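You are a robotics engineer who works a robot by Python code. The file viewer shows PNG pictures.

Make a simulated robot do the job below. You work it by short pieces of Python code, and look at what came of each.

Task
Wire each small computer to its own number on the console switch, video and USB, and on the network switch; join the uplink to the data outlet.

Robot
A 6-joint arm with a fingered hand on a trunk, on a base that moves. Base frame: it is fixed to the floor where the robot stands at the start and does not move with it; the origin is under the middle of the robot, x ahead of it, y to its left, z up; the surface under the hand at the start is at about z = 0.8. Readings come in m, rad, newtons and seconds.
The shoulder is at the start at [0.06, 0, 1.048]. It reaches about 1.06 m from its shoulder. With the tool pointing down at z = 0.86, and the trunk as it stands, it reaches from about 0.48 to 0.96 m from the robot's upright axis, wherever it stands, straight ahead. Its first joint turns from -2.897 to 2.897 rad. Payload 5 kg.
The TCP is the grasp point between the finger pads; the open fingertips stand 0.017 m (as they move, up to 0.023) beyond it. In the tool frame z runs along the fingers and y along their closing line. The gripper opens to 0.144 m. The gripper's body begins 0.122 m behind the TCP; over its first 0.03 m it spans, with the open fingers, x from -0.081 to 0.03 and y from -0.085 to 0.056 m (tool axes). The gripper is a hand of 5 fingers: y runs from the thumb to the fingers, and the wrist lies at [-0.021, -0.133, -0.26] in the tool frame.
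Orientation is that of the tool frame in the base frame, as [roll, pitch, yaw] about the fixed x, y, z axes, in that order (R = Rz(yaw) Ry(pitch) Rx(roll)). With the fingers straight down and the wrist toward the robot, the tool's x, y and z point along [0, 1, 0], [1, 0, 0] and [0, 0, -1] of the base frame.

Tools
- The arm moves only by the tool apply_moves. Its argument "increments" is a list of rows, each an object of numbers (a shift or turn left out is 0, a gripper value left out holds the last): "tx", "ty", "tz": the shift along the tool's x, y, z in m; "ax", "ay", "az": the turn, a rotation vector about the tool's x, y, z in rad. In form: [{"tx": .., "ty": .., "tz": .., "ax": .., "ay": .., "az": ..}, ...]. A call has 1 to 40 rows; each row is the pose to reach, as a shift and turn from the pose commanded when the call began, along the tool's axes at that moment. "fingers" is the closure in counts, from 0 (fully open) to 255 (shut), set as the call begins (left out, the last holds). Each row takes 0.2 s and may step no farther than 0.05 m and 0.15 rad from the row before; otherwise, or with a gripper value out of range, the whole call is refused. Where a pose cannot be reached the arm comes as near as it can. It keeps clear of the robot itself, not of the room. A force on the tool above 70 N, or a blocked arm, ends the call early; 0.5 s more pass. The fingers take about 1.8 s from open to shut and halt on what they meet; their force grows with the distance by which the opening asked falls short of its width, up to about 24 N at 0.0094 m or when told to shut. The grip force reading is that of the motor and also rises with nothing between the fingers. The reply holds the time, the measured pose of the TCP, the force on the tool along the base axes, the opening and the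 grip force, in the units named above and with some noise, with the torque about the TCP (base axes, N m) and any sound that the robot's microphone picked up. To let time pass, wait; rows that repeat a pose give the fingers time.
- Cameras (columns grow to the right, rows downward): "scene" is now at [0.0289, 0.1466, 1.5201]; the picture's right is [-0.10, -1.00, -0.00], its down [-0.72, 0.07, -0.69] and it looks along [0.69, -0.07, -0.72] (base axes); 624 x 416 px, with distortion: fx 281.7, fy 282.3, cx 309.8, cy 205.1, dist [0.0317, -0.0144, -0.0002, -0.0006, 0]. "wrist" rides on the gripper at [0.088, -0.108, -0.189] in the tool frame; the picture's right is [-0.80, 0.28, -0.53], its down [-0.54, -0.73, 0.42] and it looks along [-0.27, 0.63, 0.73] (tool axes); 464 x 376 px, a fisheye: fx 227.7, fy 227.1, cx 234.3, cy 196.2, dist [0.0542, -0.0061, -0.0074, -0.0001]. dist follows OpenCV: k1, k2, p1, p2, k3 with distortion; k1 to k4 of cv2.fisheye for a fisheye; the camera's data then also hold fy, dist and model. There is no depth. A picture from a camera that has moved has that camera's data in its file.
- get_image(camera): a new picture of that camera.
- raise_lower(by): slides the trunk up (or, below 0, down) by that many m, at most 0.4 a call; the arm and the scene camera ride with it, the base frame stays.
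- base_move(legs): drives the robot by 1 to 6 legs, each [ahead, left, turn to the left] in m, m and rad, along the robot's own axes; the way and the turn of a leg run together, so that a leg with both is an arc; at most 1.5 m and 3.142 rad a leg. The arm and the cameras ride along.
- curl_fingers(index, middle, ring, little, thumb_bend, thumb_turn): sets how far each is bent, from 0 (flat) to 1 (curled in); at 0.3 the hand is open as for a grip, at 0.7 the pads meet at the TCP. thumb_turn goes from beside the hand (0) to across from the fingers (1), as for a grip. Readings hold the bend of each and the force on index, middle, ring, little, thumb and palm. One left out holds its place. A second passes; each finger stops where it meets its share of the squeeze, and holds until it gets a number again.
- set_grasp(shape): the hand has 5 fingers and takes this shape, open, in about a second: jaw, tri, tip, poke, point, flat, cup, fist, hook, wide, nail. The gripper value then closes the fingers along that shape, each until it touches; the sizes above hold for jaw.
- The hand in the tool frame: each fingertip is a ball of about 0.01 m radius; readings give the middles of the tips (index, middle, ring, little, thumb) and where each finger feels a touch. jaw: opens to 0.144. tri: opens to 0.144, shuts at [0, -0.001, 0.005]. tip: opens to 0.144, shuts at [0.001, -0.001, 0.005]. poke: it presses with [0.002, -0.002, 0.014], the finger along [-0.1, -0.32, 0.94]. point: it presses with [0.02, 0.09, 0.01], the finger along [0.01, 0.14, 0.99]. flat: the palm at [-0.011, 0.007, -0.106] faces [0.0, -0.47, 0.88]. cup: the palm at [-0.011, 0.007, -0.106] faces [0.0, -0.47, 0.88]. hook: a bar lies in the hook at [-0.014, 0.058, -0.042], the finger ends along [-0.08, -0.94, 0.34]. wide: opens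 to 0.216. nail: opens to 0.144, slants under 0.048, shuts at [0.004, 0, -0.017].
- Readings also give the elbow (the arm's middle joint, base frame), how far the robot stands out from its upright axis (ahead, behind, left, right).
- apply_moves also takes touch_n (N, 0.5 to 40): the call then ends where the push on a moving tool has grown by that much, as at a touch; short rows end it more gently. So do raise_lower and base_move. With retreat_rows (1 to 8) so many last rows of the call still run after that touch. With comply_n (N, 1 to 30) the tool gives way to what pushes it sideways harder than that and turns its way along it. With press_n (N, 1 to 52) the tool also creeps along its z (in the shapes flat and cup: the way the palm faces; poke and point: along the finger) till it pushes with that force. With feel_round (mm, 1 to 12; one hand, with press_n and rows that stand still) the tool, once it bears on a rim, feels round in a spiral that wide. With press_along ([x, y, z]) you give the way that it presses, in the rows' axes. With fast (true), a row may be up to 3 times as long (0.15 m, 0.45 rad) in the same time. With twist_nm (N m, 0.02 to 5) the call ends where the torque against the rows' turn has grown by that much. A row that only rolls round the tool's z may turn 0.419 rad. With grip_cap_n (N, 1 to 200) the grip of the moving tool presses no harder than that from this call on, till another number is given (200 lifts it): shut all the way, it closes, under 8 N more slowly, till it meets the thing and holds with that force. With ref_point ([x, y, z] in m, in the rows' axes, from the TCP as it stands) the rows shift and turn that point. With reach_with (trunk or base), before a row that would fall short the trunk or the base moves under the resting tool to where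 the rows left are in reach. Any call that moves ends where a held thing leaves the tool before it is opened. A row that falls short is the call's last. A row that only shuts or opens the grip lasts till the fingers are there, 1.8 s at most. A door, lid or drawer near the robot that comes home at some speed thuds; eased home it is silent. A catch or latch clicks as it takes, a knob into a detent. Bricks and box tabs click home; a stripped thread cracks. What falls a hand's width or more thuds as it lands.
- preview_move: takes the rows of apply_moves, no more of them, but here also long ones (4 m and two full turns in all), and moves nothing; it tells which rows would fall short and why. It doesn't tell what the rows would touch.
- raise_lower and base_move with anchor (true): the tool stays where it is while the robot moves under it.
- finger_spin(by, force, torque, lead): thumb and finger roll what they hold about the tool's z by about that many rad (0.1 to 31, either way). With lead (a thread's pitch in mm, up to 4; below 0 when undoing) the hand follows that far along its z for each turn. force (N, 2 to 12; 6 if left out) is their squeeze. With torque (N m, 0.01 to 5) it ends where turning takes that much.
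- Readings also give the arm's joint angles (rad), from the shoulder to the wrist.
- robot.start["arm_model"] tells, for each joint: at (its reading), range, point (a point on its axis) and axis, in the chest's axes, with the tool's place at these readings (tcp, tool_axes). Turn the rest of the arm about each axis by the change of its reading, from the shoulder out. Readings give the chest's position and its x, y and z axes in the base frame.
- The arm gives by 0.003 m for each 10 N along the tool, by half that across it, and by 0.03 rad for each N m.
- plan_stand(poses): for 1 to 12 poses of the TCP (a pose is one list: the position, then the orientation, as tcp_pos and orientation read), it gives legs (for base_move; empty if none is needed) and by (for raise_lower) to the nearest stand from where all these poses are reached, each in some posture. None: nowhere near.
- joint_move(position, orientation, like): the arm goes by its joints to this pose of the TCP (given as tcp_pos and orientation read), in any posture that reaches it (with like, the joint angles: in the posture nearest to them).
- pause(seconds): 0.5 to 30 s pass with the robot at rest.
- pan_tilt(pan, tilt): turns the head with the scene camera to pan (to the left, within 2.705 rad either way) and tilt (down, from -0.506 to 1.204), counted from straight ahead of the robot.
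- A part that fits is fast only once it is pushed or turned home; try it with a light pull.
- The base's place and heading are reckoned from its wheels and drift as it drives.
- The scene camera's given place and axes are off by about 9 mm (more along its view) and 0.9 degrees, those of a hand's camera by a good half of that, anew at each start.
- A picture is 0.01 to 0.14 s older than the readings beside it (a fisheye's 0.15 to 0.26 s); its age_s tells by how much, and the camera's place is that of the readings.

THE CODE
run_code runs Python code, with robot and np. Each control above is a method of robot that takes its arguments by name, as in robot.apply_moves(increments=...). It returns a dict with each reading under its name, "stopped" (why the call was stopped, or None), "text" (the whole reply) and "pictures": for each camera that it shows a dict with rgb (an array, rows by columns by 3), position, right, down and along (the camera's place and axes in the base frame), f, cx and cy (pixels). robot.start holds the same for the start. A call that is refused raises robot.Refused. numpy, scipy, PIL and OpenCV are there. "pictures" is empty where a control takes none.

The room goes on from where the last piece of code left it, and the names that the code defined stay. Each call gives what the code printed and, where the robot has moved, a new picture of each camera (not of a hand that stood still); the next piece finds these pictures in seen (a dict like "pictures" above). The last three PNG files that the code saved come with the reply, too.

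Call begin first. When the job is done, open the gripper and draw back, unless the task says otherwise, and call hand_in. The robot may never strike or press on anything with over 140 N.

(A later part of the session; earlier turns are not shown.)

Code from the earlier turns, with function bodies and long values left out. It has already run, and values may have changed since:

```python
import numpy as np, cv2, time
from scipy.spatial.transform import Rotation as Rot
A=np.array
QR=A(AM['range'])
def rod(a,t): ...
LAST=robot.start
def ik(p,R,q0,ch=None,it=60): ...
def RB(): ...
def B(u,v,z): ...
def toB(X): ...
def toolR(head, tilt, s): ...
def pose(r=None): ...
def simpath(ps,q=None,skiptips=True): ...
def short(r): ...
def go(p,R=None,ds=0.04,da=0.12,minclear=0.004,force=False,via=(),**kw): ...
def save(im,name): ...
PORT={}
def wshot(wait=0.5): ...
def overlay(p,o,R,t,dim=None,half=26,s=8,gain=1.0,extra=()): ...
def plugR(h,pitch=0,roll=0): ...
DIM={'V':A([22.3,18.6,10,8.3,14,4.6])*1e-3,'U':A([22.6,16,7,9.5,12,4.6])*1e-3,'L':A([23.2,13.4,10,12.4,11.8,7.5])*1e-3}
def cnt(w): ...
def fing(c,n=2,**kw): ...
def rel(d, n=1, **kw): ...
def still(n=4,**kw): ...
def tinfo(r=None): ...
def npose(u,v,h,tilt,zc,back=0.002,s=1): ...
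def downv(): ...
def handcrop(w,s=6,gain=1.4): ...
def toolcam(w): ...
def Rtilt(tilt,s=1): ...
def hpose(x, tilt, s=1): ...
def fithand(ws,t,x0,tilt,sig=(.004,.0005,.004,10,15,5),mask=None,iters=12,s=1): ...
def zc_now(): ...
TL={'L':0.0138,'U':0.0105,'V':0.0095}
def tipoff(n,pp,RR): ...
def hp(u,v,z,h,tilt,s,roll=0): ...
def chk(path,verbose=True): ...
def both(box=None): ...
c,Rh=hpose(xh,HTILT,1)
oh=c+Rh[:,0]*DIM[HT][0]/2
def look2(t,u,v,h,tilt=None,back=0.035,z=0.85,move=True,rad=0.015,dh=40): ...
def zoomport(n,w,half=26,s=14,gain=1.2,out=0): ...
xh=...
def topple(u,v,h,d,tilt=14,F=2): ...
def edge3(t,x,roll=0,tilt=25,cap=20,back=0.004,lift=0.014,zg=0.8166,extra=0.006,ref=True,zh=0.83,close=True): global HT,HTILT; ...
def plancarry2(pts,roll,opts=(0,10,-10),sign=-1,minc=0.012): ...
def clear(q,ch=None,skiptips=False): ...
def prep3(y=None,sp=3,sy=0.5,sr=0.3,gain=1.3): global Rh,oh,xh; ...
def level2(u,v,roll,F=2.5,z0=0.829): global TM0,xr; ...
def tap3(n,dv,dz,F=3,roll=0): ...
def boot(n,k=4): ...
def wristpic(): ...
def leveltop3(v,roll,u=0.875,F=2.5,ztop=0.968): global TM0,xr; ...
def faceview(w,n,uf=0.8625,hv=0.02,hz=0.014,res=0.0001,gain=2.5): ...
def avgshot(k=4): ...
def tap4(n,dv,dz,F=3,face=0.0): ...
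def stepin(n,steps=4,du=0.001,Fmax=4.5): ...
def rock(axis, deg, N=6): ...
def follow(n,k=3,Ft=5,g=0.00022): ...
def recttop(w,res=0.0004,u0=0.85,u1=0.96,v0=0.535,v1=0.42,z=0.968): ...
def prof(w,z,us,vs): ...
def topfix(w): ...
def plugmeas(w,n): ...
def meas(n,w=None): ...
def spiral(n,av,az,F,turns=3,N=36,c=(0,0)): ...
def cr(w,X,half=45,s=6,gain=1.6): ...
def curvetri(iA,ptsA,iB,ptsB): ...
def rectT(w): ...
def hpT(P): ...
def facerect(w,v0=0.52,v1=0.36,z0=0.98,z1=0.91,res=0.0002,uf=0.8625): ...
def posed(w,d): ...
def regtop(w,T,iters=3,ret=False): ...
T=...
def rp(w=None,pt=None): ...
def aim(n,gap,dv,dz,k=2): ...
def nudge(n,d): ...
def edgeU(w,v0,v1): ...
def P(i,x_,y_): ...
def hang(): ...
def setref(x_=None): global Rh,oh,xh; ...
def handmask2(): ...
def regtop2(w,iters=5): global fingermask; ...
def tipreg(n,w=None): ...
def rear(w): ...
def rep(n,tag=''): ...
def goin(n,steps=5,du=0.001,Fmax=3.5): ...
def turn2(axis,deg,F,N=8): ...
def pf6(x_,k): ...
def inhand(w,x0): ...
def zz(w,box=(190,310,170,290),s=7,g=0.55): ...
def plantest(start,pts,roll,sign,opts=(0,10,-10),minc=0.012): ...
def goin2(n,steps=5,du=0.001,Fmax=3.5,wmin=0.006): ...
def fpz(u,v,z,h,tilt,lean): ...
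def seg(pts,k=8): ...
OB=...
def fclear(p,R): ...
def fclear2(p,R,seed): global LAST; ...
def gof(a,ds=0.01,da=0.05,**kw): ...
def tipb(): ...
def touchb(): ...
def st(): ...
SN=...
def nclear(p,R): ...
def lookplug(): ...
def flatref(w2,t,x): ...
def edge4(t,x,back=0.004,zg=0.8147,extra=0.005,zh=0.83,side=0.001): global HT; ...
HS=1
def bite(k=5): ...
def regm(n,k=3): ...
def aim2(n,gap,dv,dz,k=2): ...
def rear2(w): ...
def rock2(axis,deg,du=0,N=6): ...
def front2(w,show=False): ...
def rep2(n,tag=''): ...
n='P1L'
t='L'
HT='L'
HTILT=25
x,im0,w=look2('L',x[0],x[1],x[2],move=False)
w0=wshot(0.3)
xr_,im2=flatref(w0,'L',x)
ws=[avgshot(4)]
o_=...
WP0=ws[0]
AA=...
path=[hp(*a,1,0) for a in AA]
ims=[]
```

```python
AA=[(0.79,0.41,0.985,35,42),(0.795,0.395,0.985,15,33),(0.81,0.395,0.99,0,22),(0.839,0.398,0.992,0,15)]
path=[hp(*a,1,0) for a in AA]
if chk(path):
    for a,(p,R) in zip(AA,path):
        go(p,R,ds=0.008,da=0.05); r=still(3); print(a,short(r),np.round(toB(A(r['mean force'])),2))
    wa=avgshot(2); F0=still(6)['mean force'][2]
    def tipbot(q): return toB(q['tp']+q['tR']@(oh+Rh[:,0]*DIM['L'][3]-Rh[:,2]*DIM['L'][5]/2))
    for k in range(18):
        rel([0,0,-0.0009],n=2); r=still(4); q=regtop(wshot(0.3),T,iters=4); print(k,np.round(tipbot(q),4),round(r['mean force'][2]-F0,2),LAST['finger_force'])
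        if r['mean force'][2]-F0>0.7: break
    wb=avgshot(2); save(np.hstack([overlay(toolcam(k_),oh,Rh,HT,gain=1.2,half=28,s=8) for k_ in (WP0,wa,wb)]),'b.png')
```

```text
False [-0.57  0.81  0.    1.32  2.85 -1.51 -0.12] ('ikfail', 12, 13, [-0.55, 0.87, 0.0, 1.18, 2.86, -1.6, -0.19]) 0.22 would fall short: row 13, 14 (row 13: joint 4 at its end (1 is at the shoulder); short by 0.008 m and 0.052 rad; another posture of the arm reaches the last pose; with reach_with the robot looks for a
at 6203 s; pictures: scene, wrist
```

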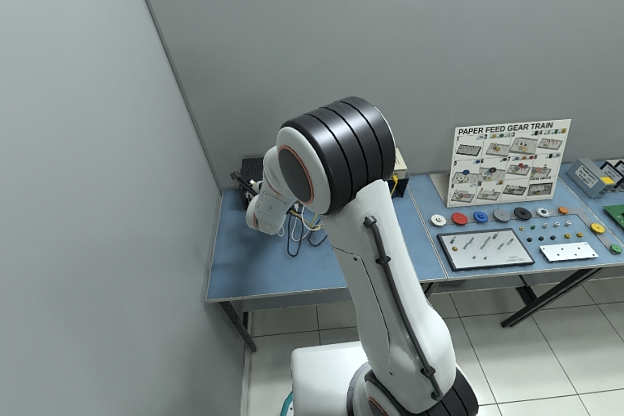

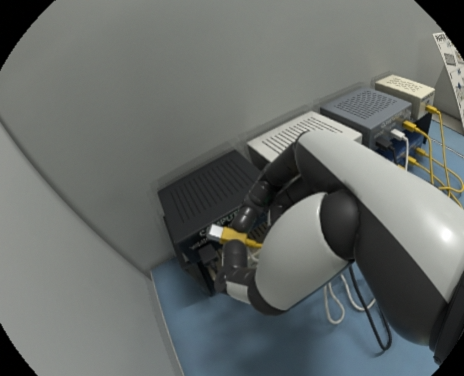

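```python
AA=[(0.79,0.41,0.985,35,42),(0.795,0.395,0.985,15,33),(0.81,0.395,0.988,2,26),(0.839,0.398,0.986,0,25)]
path=[hp(*a,1,0) for a in AA]
def tipbot(q): return toB(q['tp']+q['tR']@(oh+Rh[:,0]*DIM['L'][3]-Rh[:,2]*DIM['L'][5]/2))
print(tipbot(dict(tp=path[-1][0],tR=path[-1][1])))
if chk(path):
    for a,(p,R) in zip(AA,path):
        go(p,R,ds=0.008,da=0.05); r=still(3); print(a,short(r),np.round(toB(A(r['mean force'])),2))
    wa=avgshot(2); F0=still(6)['mean force'][2]
    for k in range(18):
        rel([0,0,-0.0009],n=2); r=still(4); q=regtop(wshot(0.3),T,iters=4); print(k,np.round(tipbot(q),4),round(r['mean force'][2]-F0,2),LAST['finger_force'])
        if r['mean force'][2]-F0>0.7 or tipbot(q)[2]<0.963: break
    wb=avgshot(2); save(np.hstack([overlay(toolcam(k_),oh,Rh,HT,gain=1.2,half=28,s=8) for k_ in (WP0,wa,wb)]),'b.png')
```

```text
[0.8671 0.3992 0.9783]
True [-0.58  0.81  0.    1.36  2.72 -1.43 -0.01] (0.04768966985980288, 'lwall', 10) 0.22 every row is in reach

(0.79, 0.41, 0.985, 35, 42) B[0.7985 0.4155 0.9713] F[-0.3 -0.3 -0.2] w0.0070 ff19.6 st=None  [ 0.25 -0.45 -0.42]
(0.795, 0.395, 0.985, 15, 33) B[0.8005 0.3962 0.9681] F[-0.7  1.  -0.2] w0.0069 ff20.1 st=None  [-0.05 -0.2  -0.53]
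(0.81, 0.395, 0.988, 2, 26) B[0.8141 0.3943 0.9718] F[ 0.5  0.2 -1.2] w0.0078 ff19.7 st=None  [-0.11 -0.11 -0.64]
(0.839, 0.398, 0.986, 0, 25) B[0.8426 0.3985 0.9679] F[-0.4 -0.  -0.5] w0.0079 ff19.4 st=None  [-0.16 -0.42 -0.42]
0 [0.8673 0.3997 0.9771] -0.08 20.5
1 [0.8673 0.3998 0.976 ] -0.34 19.9
2 [0.8666 0.3999 0.9754] -0.27 19.7
3 [0.8666 0.4002 0.9745] -0.26 20.0
4 [0.8663 0.4004 0.9737] 0.11 20.4
5 [0.8663 0.4005 0.9724] -0.11 19.7
6 [0.8661 0.4002 0.9719] -0.24 19.9
7 [0.8664 0.4    0.9703] -0.48 19.3
8 [0.8662 0.3997 0.9697] -0.1 20.0
9 [0.8661 0.3998 0.9685] -0.35 20.3
10 [0.866  0.3999 0.9672] -0.12 19.8
11 [0.866  0.3999 0.9672] -0.22 20.4
12 [0.866  0.4    0.9659] -0.15 19.9
13 [0.8659 0.4001 0.9647] 0.07 20.7
14 [0.8659 0.4002 0.9643] -0.09 20.2
15 [0.8658 0.4002 0.9634] 1.06 19.7
at 6248 s; pictures: scene, wrist, b.png
```

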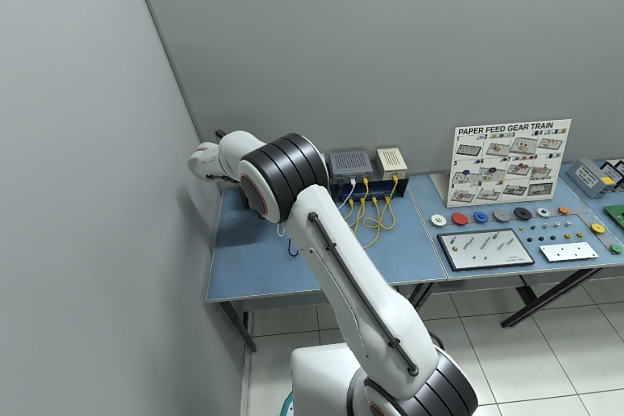

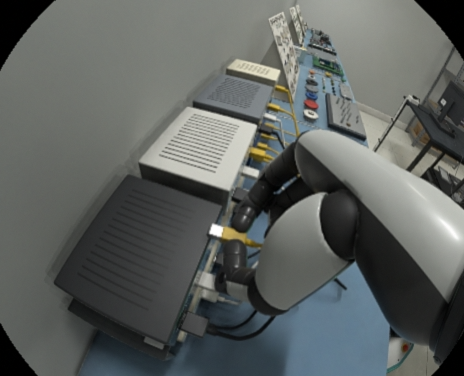

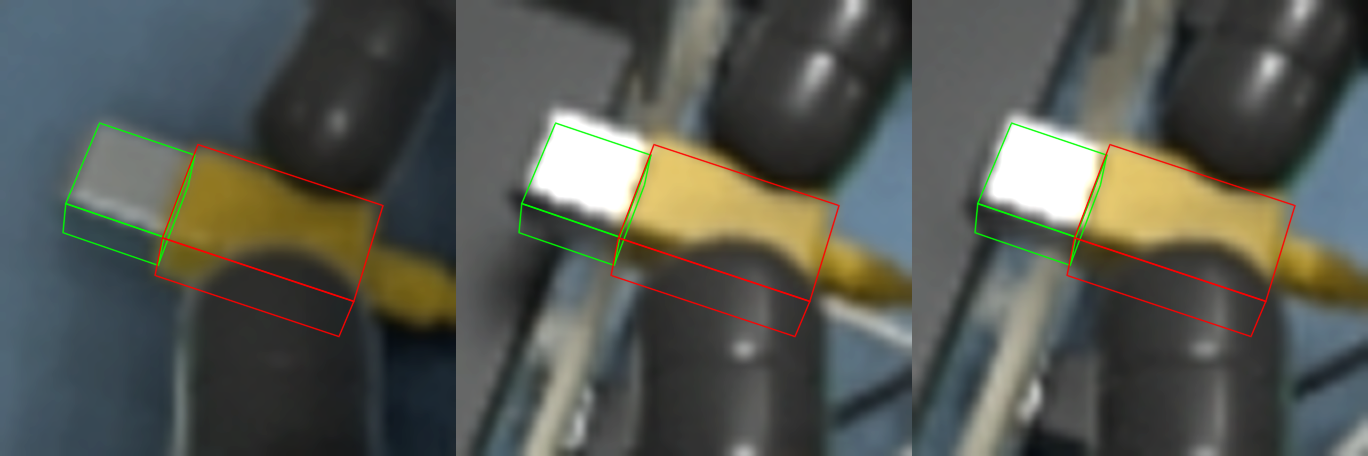

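```python
rel([0,0,0.003],n=2); rel([-0.014,0,0],n=3); w=avgshot(4); ims=[]
for pt,yc in ((11,-0.0006),(13,0.0),(9,-0.0012)):
    xh_,sd,(o_,R_)=fithand([w],'L',[0.0055,yc,-0.0117,3,pt,4],25,sig=(.003,.00005,.004,5,0.05,10)); 
    tb=lambda o,R: (Rtilt(25).T@(o+R[:,0]*0.009-R[:,2]*0.00375))[2]*1000
    print(np.round(xh_,4),'tip bottom vs model %.1f'%(tb(o_,R_)-tb(oh,Rh))); ims.append(overlay(toolcam(w),o_,R_,'L',gain=1.1,half=26,s=9))
save(np.hstack(ims),'a.png'); print(tinfo())
for dz in (0,0.1,0.2,0.3):
    for hd,tl,rl in ((-3,14,0),(-3,14,-5),(-3,19,0)):
        p,R=hp(0.836,0.392,0.937,hd,tl,1,rl);q,e=ik(p+A([0,0,dz]),R,LAST['joint angles']);print(dz,(hd,tl,rl),np.round(q,2),round(e,4))
```

```text
[ 0.006  -0.0006 -0.0123  7.3919 10.9969  3.9397] tip bottom vs model 4.7
[ 0.0056  0.     -0.0114  8.806  12.997   3.3678] tip bottom vs model 4.5
[ 0.0063 -0.0012 -0.0133  6.2608  8.9987  4.4866] tip bottom vs model 5.1
ff[18.5, 0.0, 0.0, 0.0, 17.4, 0.0] tipI[0.0041, 0.0134, -0.0161] tipT[0.0045, -0.0154, -0.0176] touchI[0.0042, 0.0069, -0.015] touchT[0.0039, -0.0066, -0.0162]
0 (-3, 14, 0) [-0.54  0.96  0.    1.16  2.86 -1.57 -0.14] 0.0292
0 (-3, 14, -5) [-0.56  1.02  0.    1.09  2.86 -1.69 -0.09] 0.0285
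0 (-3, 19, 0) [-0.56  0.93  0.    1.25  2.83 -1.49 -0.06] 0.0
0.1 (-3, 14, 0) [-0.54  0.83  0.    1.12  2.86 -1.75 -0.17] 0.0685
0.1 (-3, 14, -5) [-0.57  0.88  0.    1.06  2.86 -1.85 -0.12] 0.0649
0.1 (-3, 19, 0) [-0.56  0.79  0.    1.22  2.86 -1.64 -0.1 ] 0.0256
0.2 (-3, 14, 0) [-0.55  0.76  0.    0.98  2.86 -1.99 -0.17] 0.1219
0.2 (-3, 14, -5) [-0.57  0.81  0.    0.93  2.86 -2.09 -0.13] 0.1157
0.2 (-3, 19, 0) [-0.56  0.7   0.    1.11  2.86 -1.85 -0.14] 0.0718
0.3 (-3, 14, 0) [-0.58  0.77  0.    0.68  2.86 -2.39 -0.08] 0.2127
0.3 (-3, 14, -5) [-0.61  0.83  0.    0.63  2.86 -2.49 -0.03] 0.2091
0.3 (-3, 19, 0) [-0.57  0.69  0.    0.87  2.86 -2.15 -0.13] 0.1358
at 6251 s; pictures: scene, wrist, a.png
```

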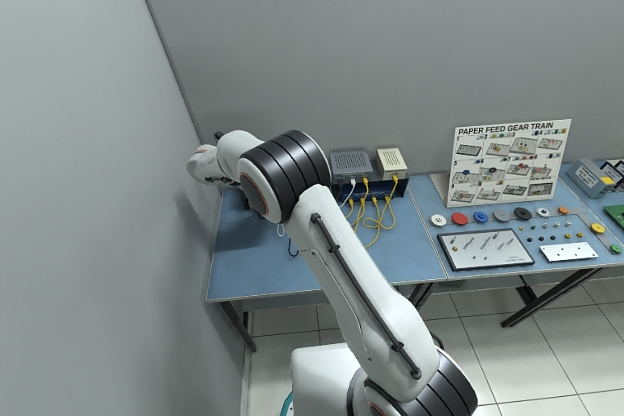

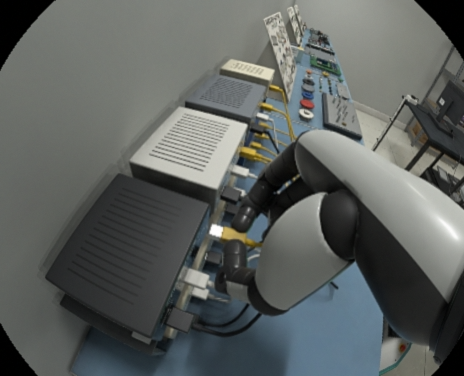

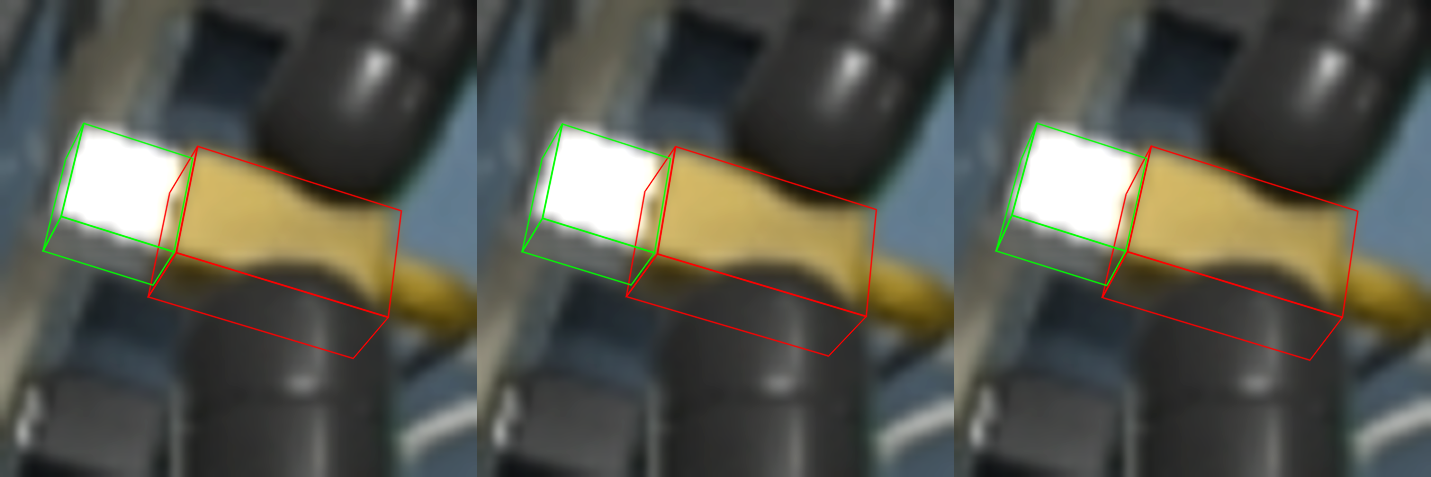

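```python
import inspect
print(pose())
print(n,t,HT,HS,HTILT, PORT[n], TL, DIM)
```

```text
(array([0.9041, 0.162 , 0.9573]), array([[ 0.873 , -0.2664,  0.4085],
       [-0.2407, -0.9639, -0.1143],
       [ 0.4241,  0.0014, -0.9056]]))
P1L L L 1 25 [0.9359 0.148  0.9317] {'L': 0.0138, 'U': 0.0105, 'V': 0.0095} {'V': array([0.0223, 0.0186, 0.01  , 0.0083, 0.014 , 0.0046]), 'U': array([0.0226, 0.016 , 0.007 , 0.0095, 0.012 , 0.0046]), 'L': array([0.0232, 0.0134, 0.01  , 0.0124, 0.0118, 0.0075])}
at 6251 s; pictures: none, as the robot has not moved
```

```python
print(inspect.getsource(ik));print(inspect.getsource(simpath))
setref([0.0058,-0.0003,-0.0117,7.5,11,3.7])
print(LAST['joint angles'])
w=avgshot(4)
save('a.png',np.hstack([overlay(toolcam(w),oh,Rh,'L',half=40,s=8,gain=1.3),cv2.resize(w['rgb'],(800,648))])) if True else None
```

```text
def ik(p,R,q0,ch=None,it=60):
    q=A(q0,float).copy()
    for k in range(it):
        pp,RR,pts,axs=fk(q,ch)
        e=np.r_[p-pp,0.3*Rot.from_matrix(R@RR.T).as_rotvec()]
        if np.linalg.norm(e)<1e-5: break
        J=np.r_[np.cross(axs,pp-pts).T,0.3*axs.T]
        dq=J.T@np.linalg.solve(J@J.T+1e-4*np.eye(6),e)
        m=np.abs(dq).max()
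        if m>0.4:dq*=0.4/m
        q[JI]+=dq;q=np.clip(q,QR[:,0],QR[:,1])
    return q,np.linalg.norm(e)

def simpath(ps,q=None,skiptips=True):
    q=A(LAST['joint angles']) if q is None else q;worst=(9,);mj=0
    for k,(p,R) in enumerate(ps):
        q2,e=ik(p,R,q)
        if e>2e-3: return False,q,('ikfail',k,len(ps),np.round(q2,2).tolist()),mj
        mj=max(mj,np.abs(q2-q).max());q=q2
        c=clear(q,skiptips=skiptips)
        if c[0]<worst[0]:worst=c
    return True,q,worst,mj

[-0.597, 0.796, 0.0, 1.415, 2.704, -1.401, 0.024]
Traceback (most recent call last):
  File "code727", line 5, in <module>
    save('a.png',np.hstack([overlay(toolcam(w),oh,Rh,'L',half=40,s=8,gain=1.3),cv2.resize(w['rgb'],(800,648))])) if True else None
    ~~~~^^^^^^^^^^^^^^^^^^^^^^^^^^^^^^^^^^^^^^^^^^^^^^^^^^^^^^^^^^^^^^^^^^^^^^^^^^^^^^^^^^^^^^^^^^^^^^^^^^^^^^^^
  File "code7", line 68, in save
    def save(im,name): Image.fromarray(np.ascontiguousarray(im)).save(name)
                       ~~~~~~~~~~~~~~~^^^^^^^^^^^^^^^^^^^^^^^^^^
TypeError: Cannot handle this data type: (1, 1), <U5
at 6253 s; pictures: scene, wrist
```

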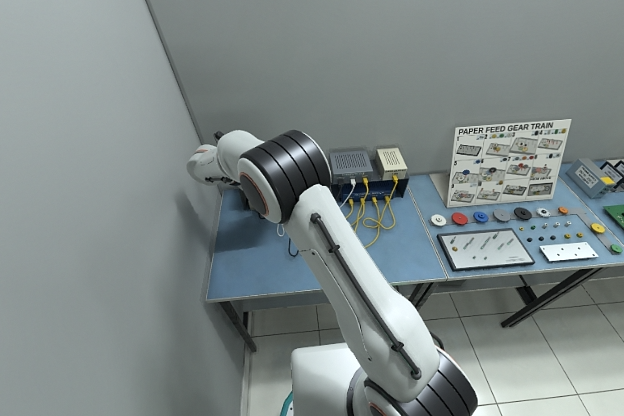

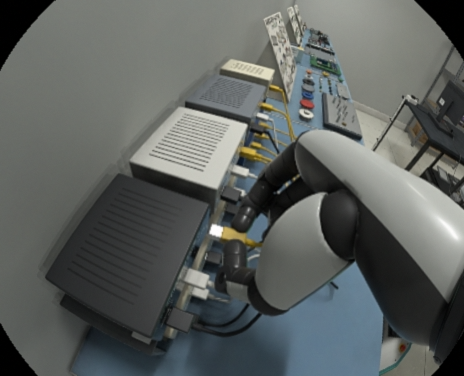

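```python
save(np.hstack([overlay(toolcam(w),oh,Rh,'L',half=40,s=8,gain=1.3),cv2.resize(w['rgb'],(800,648))]),'a.png')
print(QR)
q0=A(LAST['joint angles'])
def tipgoal(n,gap,h,tilt,roll):
    R=rod(plugR(h)[:,0],np.radians(roll))@toolR(h,tilt,1)
    pt=oh+Rh[:,0]*TL[HT]
    return PORT[n]+B(-gap,0,0)-R@pt,R
for roll in (-6,-3,0,3):
  for h in (-6,-3,0):
    s=''
    for tilt in (14,16,18,20,22):
        p,R=tipgoal(n,0.0,h,tilt,roll);q,e=ik(p,R,q0);s+=' %.2f/%.0f/%.0f'%(q[4],e*1e4,clear(q)[0]*1000)
    print(roll,h,s)
```

```text
[[-2.8623  2.8623]
 [-1.4661  2.0595]
 [ 0.      0.    ]
 [ 0.0349  2.5656]
 [-2.8623  2.8623]
 [-2.8623  2.8623]
 [-3.002   3.002 ]]
-6 -6  2.86/508/-7 2.86/331/0 2.86/163/7 2.86/1/13 2.82/0/13
-6 -3  2.86/269/5 2.86/101/11 2.85/0/16 2.81/0/16 2.77/0/16
-6 0  2.86/47/15 2.83/0/17 2.79/0/18 2.75/0/18 2.71/0/18
-3 -6  2.86/486/-5 2.86/312/1 2.86/146/8 2.86/0/13 2.82/0/13
-3 -3  2.86/266/6 2.86/99/12 2.85/0/16 2.81/0/16 2.77/0/16
-3 0  2.86/60/15 2.84/0/18 2.80/0/18 2.76/0/18 2.71/0/18
0 -6  2.86/472/-5 2.86/301/2 2.86/136/8 2.86/0/13 2.82/0/13
0 -3  2.86/270/6 2.86/104/12 2.85/0/16 2.81/0/16 2.77/0/16
0 0  2.86/80/14 2.84/0/18 2.80/0/18 2.76/0/18 2.72/0/18
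3 -6  2.86/466/-4 2.86/296/2 2.86/133/8 2.86/0/13 2.82/0/13
3 -3  2.86/282/6 2.86/117/12 2.85/0/16 2.81/0/16 2.77/0/16
3 0  2.86/109/13 2.85/0/18 2.81/0/18 2.76/0/18 2.72/0/18
at 6253 s; pictures: a.png
```

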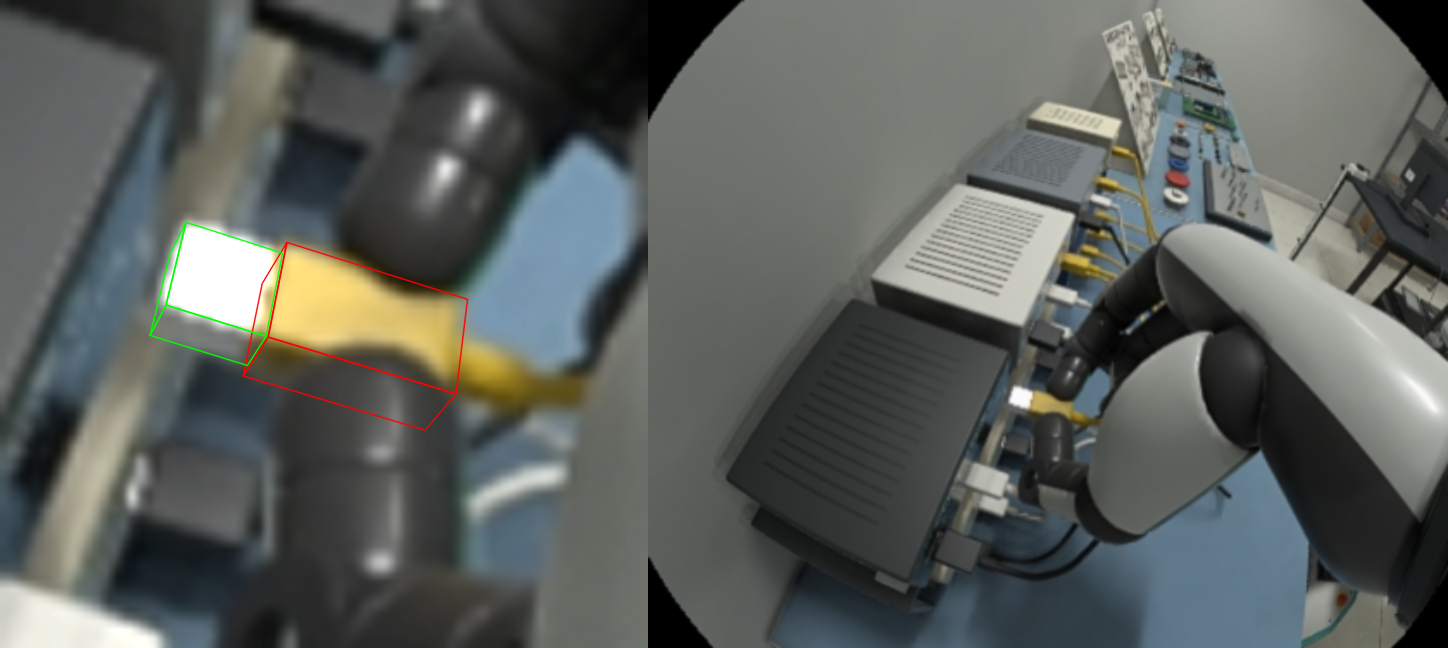

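```python
v=[];f_=[]
for i in range(6):
    still(1);v.append([LAST['touch'][0],LAST['touch'][4]]);f_.append([LAST['fingertips'][0],LAST['fingertips'][4]])
v=np.mean(v,0);f_=np.mean(f_,0);print(v,f_)
R0=Rtilt(25,1)
d=(v[0]-v[1])@R0;print('touch diff in plug axes',d*1000,np.degrees(np.arctan2(d[0],-d[1])),np.degrees(np.arctan2(-d[2],-d[1])))
d=(f_[0]-f_[1])@R0;print('tip diff',d*1000,np.degrees(np.arctan2(d[0],-d[1])),np.degrees(np.arctan2(-d[2],-d[1])))
print(np.round((v-xh[:3])@Rh*1000,1), short(LAST))
```

```text
[[ 0.0041  0.0069 -0.0146]
 [ 0.0041 -0.0068 -0.016 ]] [[ 0.0041  0.0134 -0.0161]
 [ 0.0045 -0.0154 -0.0176]]
touch diff in plug axes [  0.6349 -13.6833  -1.3222] 2.656779930591112 5.519302255908786
tip diff [  0.2714 -28.8     -1.5285] 0.5399256721192913 3.0380216794684145
[[-3.3 -6.6  3. ]
 [-1.9  7.1  3.2]] B[0.8281 0.3973 0.9573] F[ 0.8 -0.3 -1. ] w0.0076 ff19.5 st=None 
at 6255 s; pictures: scene, wrist
```

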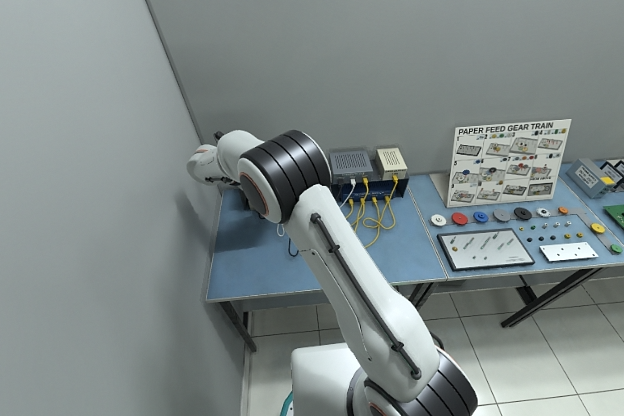

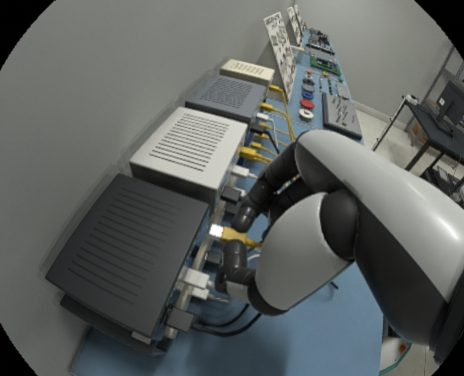

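```python
for h,tilt,roll in [(-4,19.5,-4),(-4,19.5,-2),(-4,19.5,0),(-5,20.5,-3),(-3,19,-3)]:
    for gap in (0.003,-0.004):
        p,R=tipgoal(n,gap,h,tilt,roll);q,e=ik(p,R,q0)
        Rp=RB().T@R@Rh;ang=Rot.from_matrix(Rp).as_euler('ZYX',degrees=True)
        try: nc=nclear(p,R,n)
        except Exception as ex: nc=ex
        print(h,tilt,roll,gap,round(q[4],3),round(e*1e4),clear(q),np.round(ang*[1,-1,1],1),nc)
```

```text
-4 19.5 -4 0.003 2.833 0 (0.01814860660127805, 'rack', 4) [3.8 5.  0.4] nclear() takes 2 positional arguments but 3 were given
-4 19.5 -4 -0.004 2.837 0 (0.011148831383713375, 'rack', 4) [3.8 5.  0.4] nclear() takes 2 positional arguments but 3 were given
-4 19.5 -2 0.003 2.832 0 (0.01814811350347546, 'rack', 4) [3.6 5.3 2.4] nclear() takes 2 positional arguments but 3 were given
-4 19.5 -2 -0.004 2.836 0 (0.011148281520304348, 'rack', 4) [3.6 5.3 2.4] nclear() takes 2 positional arguments but 3 were given
-4 19.5 0 0.003 2.832 0 (0.018152035992599302, 'rack', 4) [3.4 5.5 4.4] nclear() takes 2 positional arguments but 3 were given
-4 19.5 0 -0.004 2.836 0 (0.011152162298810674, 'rack', 4) [3.4 5.5 4.4] nclear() takes 2 positional arguments but 3 were given
-5 20.5 -3 0.003 2.83 0 (0.017252974600528114, 'rack', 4) [2.7 6.1 1.3] nclear() takes 2 positional arguments but 3 were given
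-5 20.5 -3 -0.004 2.834 0 (0.01025316969816149, 'rack', 4) [2.7 6.1 1.3] nclear() takes 2 positional arguments but 3 were given
-3 19 -3 0.003 2.825 0 (0.019052743778077762, 'rack', 4) [4.6 4.7 1.5] nclear() takes 2 positional arguments but 3 were given
-3 19 -3 -0.004 2.829 0 (0.01205291824006539, 'rack', 4) [4.6 4.7 1.5] nclear() takes 2 positional arguments but 3 were given
at 6255 s; pictures: none, as the robot has not moved
```

```python
print({k:(np.round(X[0],3),np.round(X[-1],3),r_) for k,(X,r_) in OB.items()})
bb=toB(PORT['P1U']);XX=A([[0.8625-s,bb[1]+dv_,bb[2]] for s in np.arange(0.003,0.04,0.003) for dv_ in ((-0.0045,0,0.0045) if s<0.021 else (0,))]);
OB['P1U_']=(XX,0.0037)
for h,tilt,roll in [(-4,19.5,-4),(-4,19.5,-2),(-4,19.5,0),(-5,20,-3),(-6,20.5,-3),(-4,19,-3)]:
    for gap in (0.003,-0.004):
        p,R=tipgoal(n,gap,h,tilt,roll);q,e=ik(p,R,q0)
        Rp=RB().T@R@Rh;ang=Rot.from_matrix(Rp).as_euler('ZYX',degrees=True)
        print(h,tilt,roll,gap,round(q[4],3),np.round(ang*[1,-1,1],1),nclear(p,R))
```

```text
{'P1V': (array([0.86 , 0.482, 0.932]), array([0.84 , 0.482, 0.932]), 0.01), 'strand': (array([0.84 , 0.482, 0.932]), array([0.745, 0.48 , 0.83 ]), 0.003), 'K1V': (array([0.86 , 0.476, 0.828]), array([0.84 , 0.476, 0.828]), 0.01), 'low': (array([0.84 , 0.476, 0.828]), array([0.68, 0.43, 0.82]), 0.003), 'arch': (array([0.793, 0.5  , 0.803]), array([0.72, 0.46, 0.83]), 0.003)}
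-4 19.5 -4 0.003 2.833 [3.8 5.  0.4] {'P1V': 16, 'strand': 22, 'low': 93, 'arch': 107, 'P1U_': -6, 'wall': 97, 'rack': 18}
-4 19.5 -4 -0.004 2.837 [3.8 5.  0.4] {'P1V': 15, 'strand': 22, 'low': 93, 'arch': 110, 'P1U_': -9, 'wall': 97, 'rack': 11}
-4 19.5 -2 0.003 2.832 [3.6 5.3 2.4] {'P1V': 16, 'strand': 22, 'low': 95, 'arch': 108, 'P1U_': -6, 'wall': 103, 'rack': 18}
-4 19.5 -2 -0.004 2.836 [3.6 5.3 2.4] {'P1V': 15, 'strand': 22, 'low': 95, 'arch': 111, 'P1U_': -9, 'wall': 103, 'rack': 11}
-4 19.5 0 0.003 2.832 [3.4 5.5 4.4] {'P1V': 16, 'strand': 23, 'low': 97, 'arch': 109, 'P1U_': -6, 'wall': 110, 'rack': 18}
-4 19.5 0 -0.004 2.836 [3.4 5.5 4.4] {'P1V': 15, 'strand': 22, 'low': 97, 'arch': 113, 'P1U_': -9, 'wall': 110, 'rack': 11}
-5 20 -3 0.003 2.84 [2.7 5.6 1.4] {'P1V': 15, 'strand': 22, 'low': 94, 'arch': 107, 'P1U_': -6, 'wall': 100, 'rack': 17}
-5 20 -3 -0.004 2.844 [2.7 5.6 1.4] {'P1V': 15, 'strand': 22, 'low': 94, 'arch': 111, 'P1U_': -9, 'wall': 100, 'rack': 10}
-6 20.5 -3 0.003 2.847 [1.7 6.1 1.3] {'P1V': 15, 'strand': 21, 'low': 93, 'arch': 107, 'P1U_': -5, 'wall': 100, 'rack': 16}
-6 20.5 -3 -0.004 2.851 [1.7 6.1 1.3] {'P1V': 14, 'strand': 22, 'low': 93, 'arch': 111, 'P1U_': -9, 'wall': 100, 'rack': 9}
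-4 19 -3 0.003 2.842 [3.6 4.7 1.5] {'P1V': 16, 'strand': 22, 'low': 94, 'arch': 107, 'P1U_': -6, 'wall': 100, 'rack': 18}
-4 19 -3 -0.004 2.846 [3.6 4.7 1.5] {'P1V': 15, 'strand': 22, 'low': 94, 'arch': 111, 'P1U_': -9, 'wall': 100, 'rack': 11}
at 6255 s; pictures: none, as the robot has not moved
```

```python
print(np.round(SN*1000,1))
# earlier case P1U with standard grip
oh_,Rh_=hpose([0.0035+0.005*np.cos(np.radians(25)),0,-0.017+0.005*np.sin(np.radians(25))+0.001,0,0,0],25,1);oh_=oh_+Rh_[:,0]*DIM['U'][0]/2
for roll in (0,2):
  for gap in (0.003,-0.004):
    R=rod(plugR(0)[:,0],np.radians(roll))@toolR(0,25,1);p=PORT['P1U']+B(-gap,0,0)-R@(oh_+Rh_[:,0]*TL['U']);print(roll,gap,nclear(p,R))
p,R=tipgoal(n,-0.004,-4,19.5,0);P_=toB(p+SN[:,:3]@R.T);print(np.round((P_-toB(PORT[n]))*1000,1)[np.argsort(np.linalg.norm(P_[:,None]-XX[None],axis=2).min(1)-SN[:,3])[:6]])
```

```text
[[   3.   45.  -30.   11.]
 [   3.  -55.  -18.   11.]
 [   5.   50.  -60.   14.]
 [   5.  -60.  -60.   22.]
 [   5.   35.  -90.   20.]
 [ -60.   25. -100.   22.]
 [   5.  -60.  -90.   25.]
 [ -55.  -10. -140.   30.]
 [   0.  -10. -140.   34.]
 [ -20.  -60. -170.   50.]
 [  88. -108. -189.   30.]
 [ -18.   45.  -45.   12.]
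 [ -40.   45.  -45.   12.]
 [ -60.   45.  -45.   12.]
 [ -15.    0.  -75.   12.]
 [ -38.    0.  -75.   12.]
 [ -55.    0.  -75.   12.]]
0 0.003 {'P1V': -7, 'strand': -3, 'low': 93, 'arch': 99, 'P1U_': 31, 'wall': 62, 'rack': 20}
0 -0.004 {'P1V': -10, 'strand': -3, 'low': 93, 'arch': 103, 'P1U_': 29, 'wall': 62, 'rack': 13}
2 0.003 {'P1V': -7, 'strand': -3, 'low': 95, 'arch': 101, 'P1U_': 31, 'wall': 68, 'rack': 20}
2 -0.004 {'P1V': -10, 'strand': -3, 'low': 95, 'arch': 105, 'P1U_': 29, 'wall': 68, 'rack': 13}
[[-22.2  53.4   2.5]
 [-33.9  59.2  42.8]
 [-43.9  59.9  71.1]
 [-61.9   1.   50.3]
 [-83.5   2.6  42.6]
 [-99.5   3.7  36.9]]
at 6255 s; pictures: none, as the robot has not moved
```

```python
p,R=tipgoal(n,0.006,-4,19.5,-1);r=go(p+A([0,0,0.030]),R,ds=0.005,da=0.03,minclear=0.0);r=still(4);print(short(r),r['mean force'],tinfo(),LAST['joint angles'])
ims=[]
for dz in (0.010,0.006,0.004,0.003,0.003,0.002,0.002):
    r=rel([0,0,-dz],n=3,touch_n=2);st=r['stopped'];r=still(4);F=toB(A(r['mean force']))
    print(np.round(tipoff(n,*pose())*1000,1),np.round(F,1),st,tinfo())
    if st or F[2]>0.8: break
w=avgshot(3);print(regm(n));save(np.hstack([overlay(toolcam(w),oh,Rh,'L',half=60,s=7,gain=1.3),zoomport(n,w,half=60,s=7)]),'a.png')
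```

```text
B[0.8312 0.3919 0.9467] F[0.3 0.2 0. ] w0.0076 ff19.8 st=None  [0.11, -0.05, -0.61] ff[18.4, 0.1, 0.1, 0.0, 17.4, 0.0] tipI[0.0041, 0.0134, -0.0161] tipT[0.0045, -0.0154, -0.0176] touchI[0.0033, 0.0074, -0.0153] touchT[0.0033, -0.0067, -0.0162] [-0.571, 0.881, 0.0, 1.264, 2.857, -1.546, -0.031]
[-4.7  1.7 20.5] [ 0.  -0.1 -0.2] None ff[18.4, 0.0, 0.0, 0.1, 17.5, 0.1] tipI[0.0041, 0.0134, -0.0161] tipT[0.0045, -0.0154, -0.0176] touchI[0.0043, 0.0072, -0.0153] touchT[0.0045, -0.0068, -0.0163]
[-4.2  1.1 13.3] [ 0.3 -0.1  0. ] None ff[18.3, 0.0, 0.0, 0.0, 17.5, 0.0] tipI[0.0041, 0.0134, -0.0161] tipT[0.0045, -0.0154, -0.0176] touchI[0.0043, 0.0066, -0.0148] touchT[0.0039, -0.007, -0.0151]
[-5.2  0.6  9.9] [-0.1  0.  -0. ] None ff[18.2, 0.0, 0.0, 0.0, 17.5, 0.0] tipI[0.0041, 0.0134, -0.0161] tipT[0.0045, -0.0154, -0.0176] touchI[0.0038, 0.0069, -0.0147] touchT[0.004, -0.0073, -0.0167]
[-5.3  1.3  7.8] [ 0.1 -0.2 -0. ] None ff[18.3, 0.1, 0.0, 0.0, 17.5, 0.0] tipI[0.0041, 0.0134, -0.0161] tipT[0.0045, -0.0154, -0.0176] touchI[0.0041, 0.0074, -0.0149] touchT[0.0043, -0.0069, -0.0168]
[-5.5  0.9  3.8] [ 0.5 -0.1  0.6] None ff[19.2, 0.0, 0.0, 0.1, 19.0, 0.0] tipI[0.0035, 0.0128, -0.0164] tipT[0.003, -0.0158, -0.0189] touchI[0.0035, 0.0072, -0.0151] touchT[0.0034, -0.0071, -0.0166]
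[-5.2  1.9  2.8] [ 0.2 -0.2  0.4] None ff[19.5, 0.0, 0.0, 0.0, 18.9, 0.0] tipI[0.0035, 0.0128, -0.0164] tipT[0.003, -0.0158, -0.0189] touchI[0.004, 0.007, -0.015] touchT[0.0025, -0.0064, -0.0153]
[-5.  1. -0.] [-0.6 -0.1  1.3] None ff[19.7, 0.1, 0.1, 0.1, 19.8, 0.0] tipI[0.0035, 0.0128, -0.0164] tipT[0.0035, -0.0158, -0.0186] touchI[0.0042, 0.0071, -0.0164] touchT[0.0028, -0.007, -0.0155]
[-6.4842  1.5524  0.4924]
at 6275 s; pictures: scene, wrist, a.png
```

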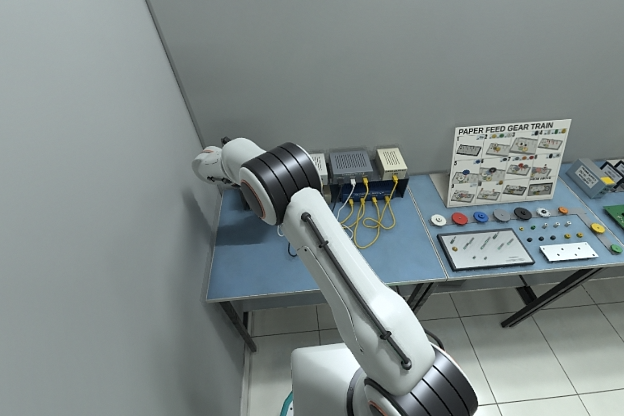

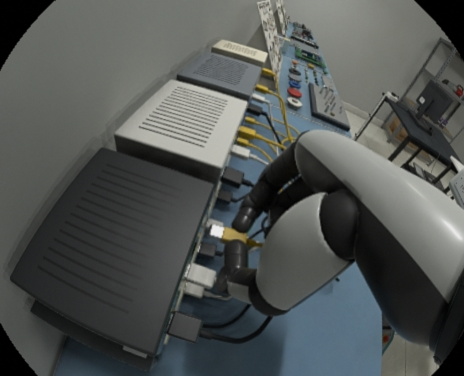

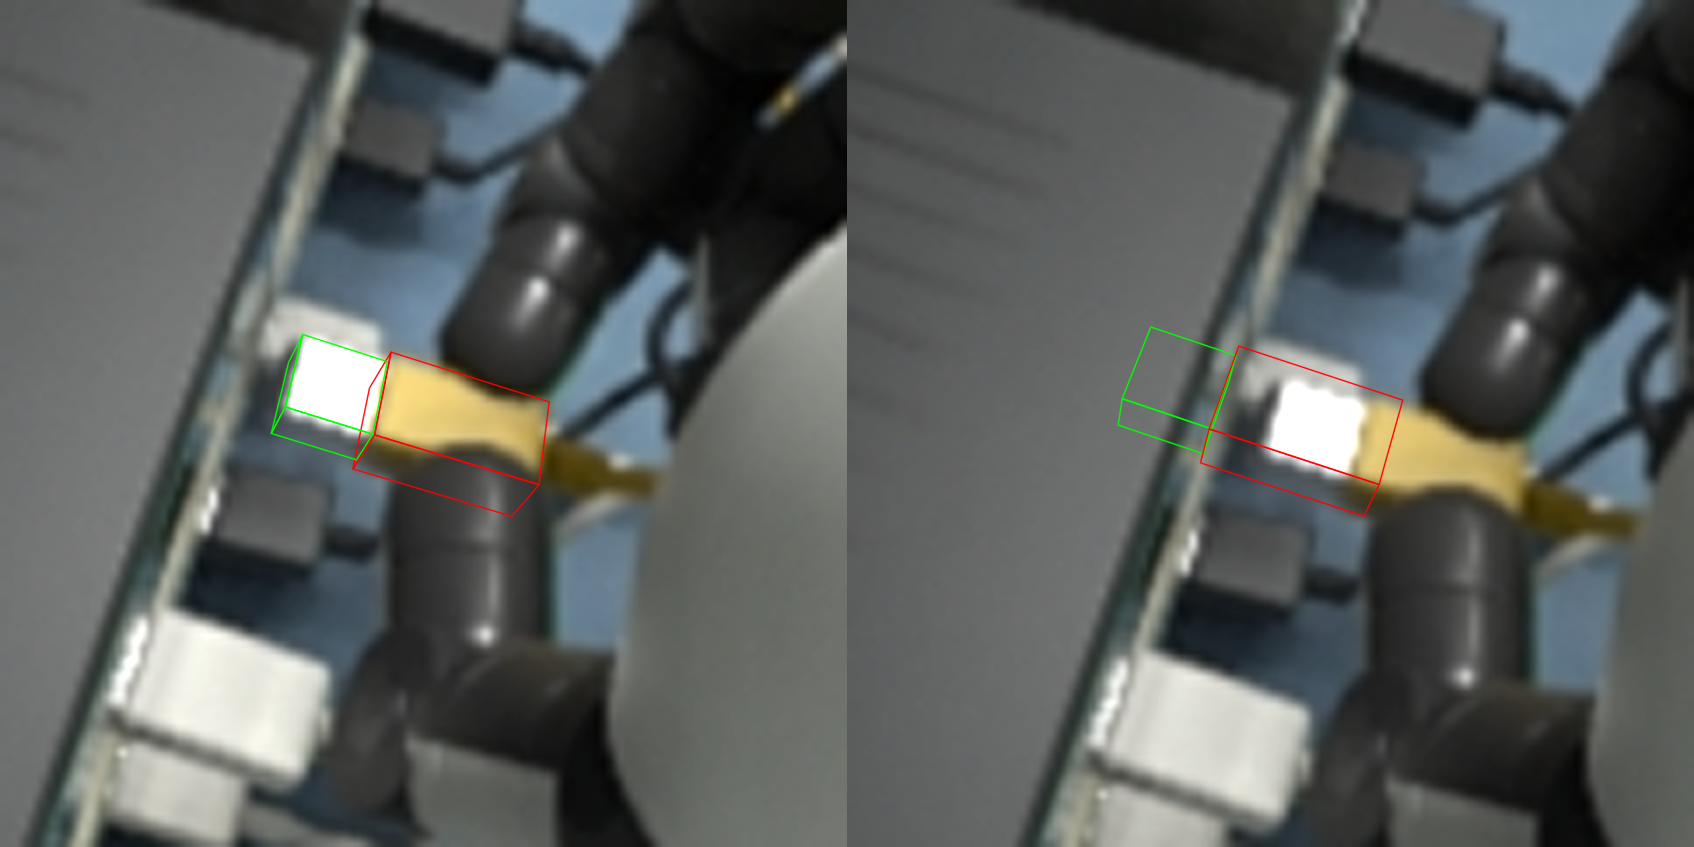

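```python
p,R=tipgoal(n,0.006,-4.5,20,1.5);r=go(p+A([0,0,0.004]),R,ds=0.002,da=0.015,minclear=0.0);r=still(4);print(short(r),r['mean force'],tinfo(),LAST['joint angles'])
w=avgshot(4);x,sd,_=fithand([w],'L',xh,25,sig=(.001,.0004,.001,2,3,2));print(np.round(x,4),np.round(sd,4))
d=aim2(n,4,0.3,0.2,k=3)
w=avgshot(3);save(np.hstack([overlay(toolcam(w),oh,Rh,'L',half=60,s=7,gain=1.3),zoomport(n,w,half=60,s=7,out=0.018)]),'a.png')
```

```text
B[0.829  0.3923 0.9197] F[ 0.7 -0.4  0. ] w0.0077 ff20.2 st=None  [-0.4, -0.12, 0.01] ff[19.8, 0.0, 0.0, 0.0, 19.0, 0.0] tipI[0.0035, 0.0128, -0.0164] tipT[0.0035, -0.0158, -0.0186] touchI[0.0043, 0.0073, -0.0157] touchT[0.0023, -0.0068, -0.0171] [-0.564, 0.897, 0.0, 1.299, 2.831, -1.461, -0.014]
[ 0.0056  0.     -0.0113  7.1559  8.6533  1.9094] [0.0002 0.0003 0.0004 0.5638 0.6183 0.961 ]
aim [-3.8  0.4  0.5] [-4.3  4.9  1.5] [-0.9  0.2  0.8] 0.0077 ff[19.8, 0.0, 0.0, 0.0, 20.6, 0.1] tipI[0.0035, 0.0128, -0.0164] tipT[0.0019, -0.0152, -0.0189] touchI[0.004, 0.0069, -0.0161] touchT[0.0029, -0.0063, -0.017]
at 6294 s; pictures: scene, wrist, a.png
```

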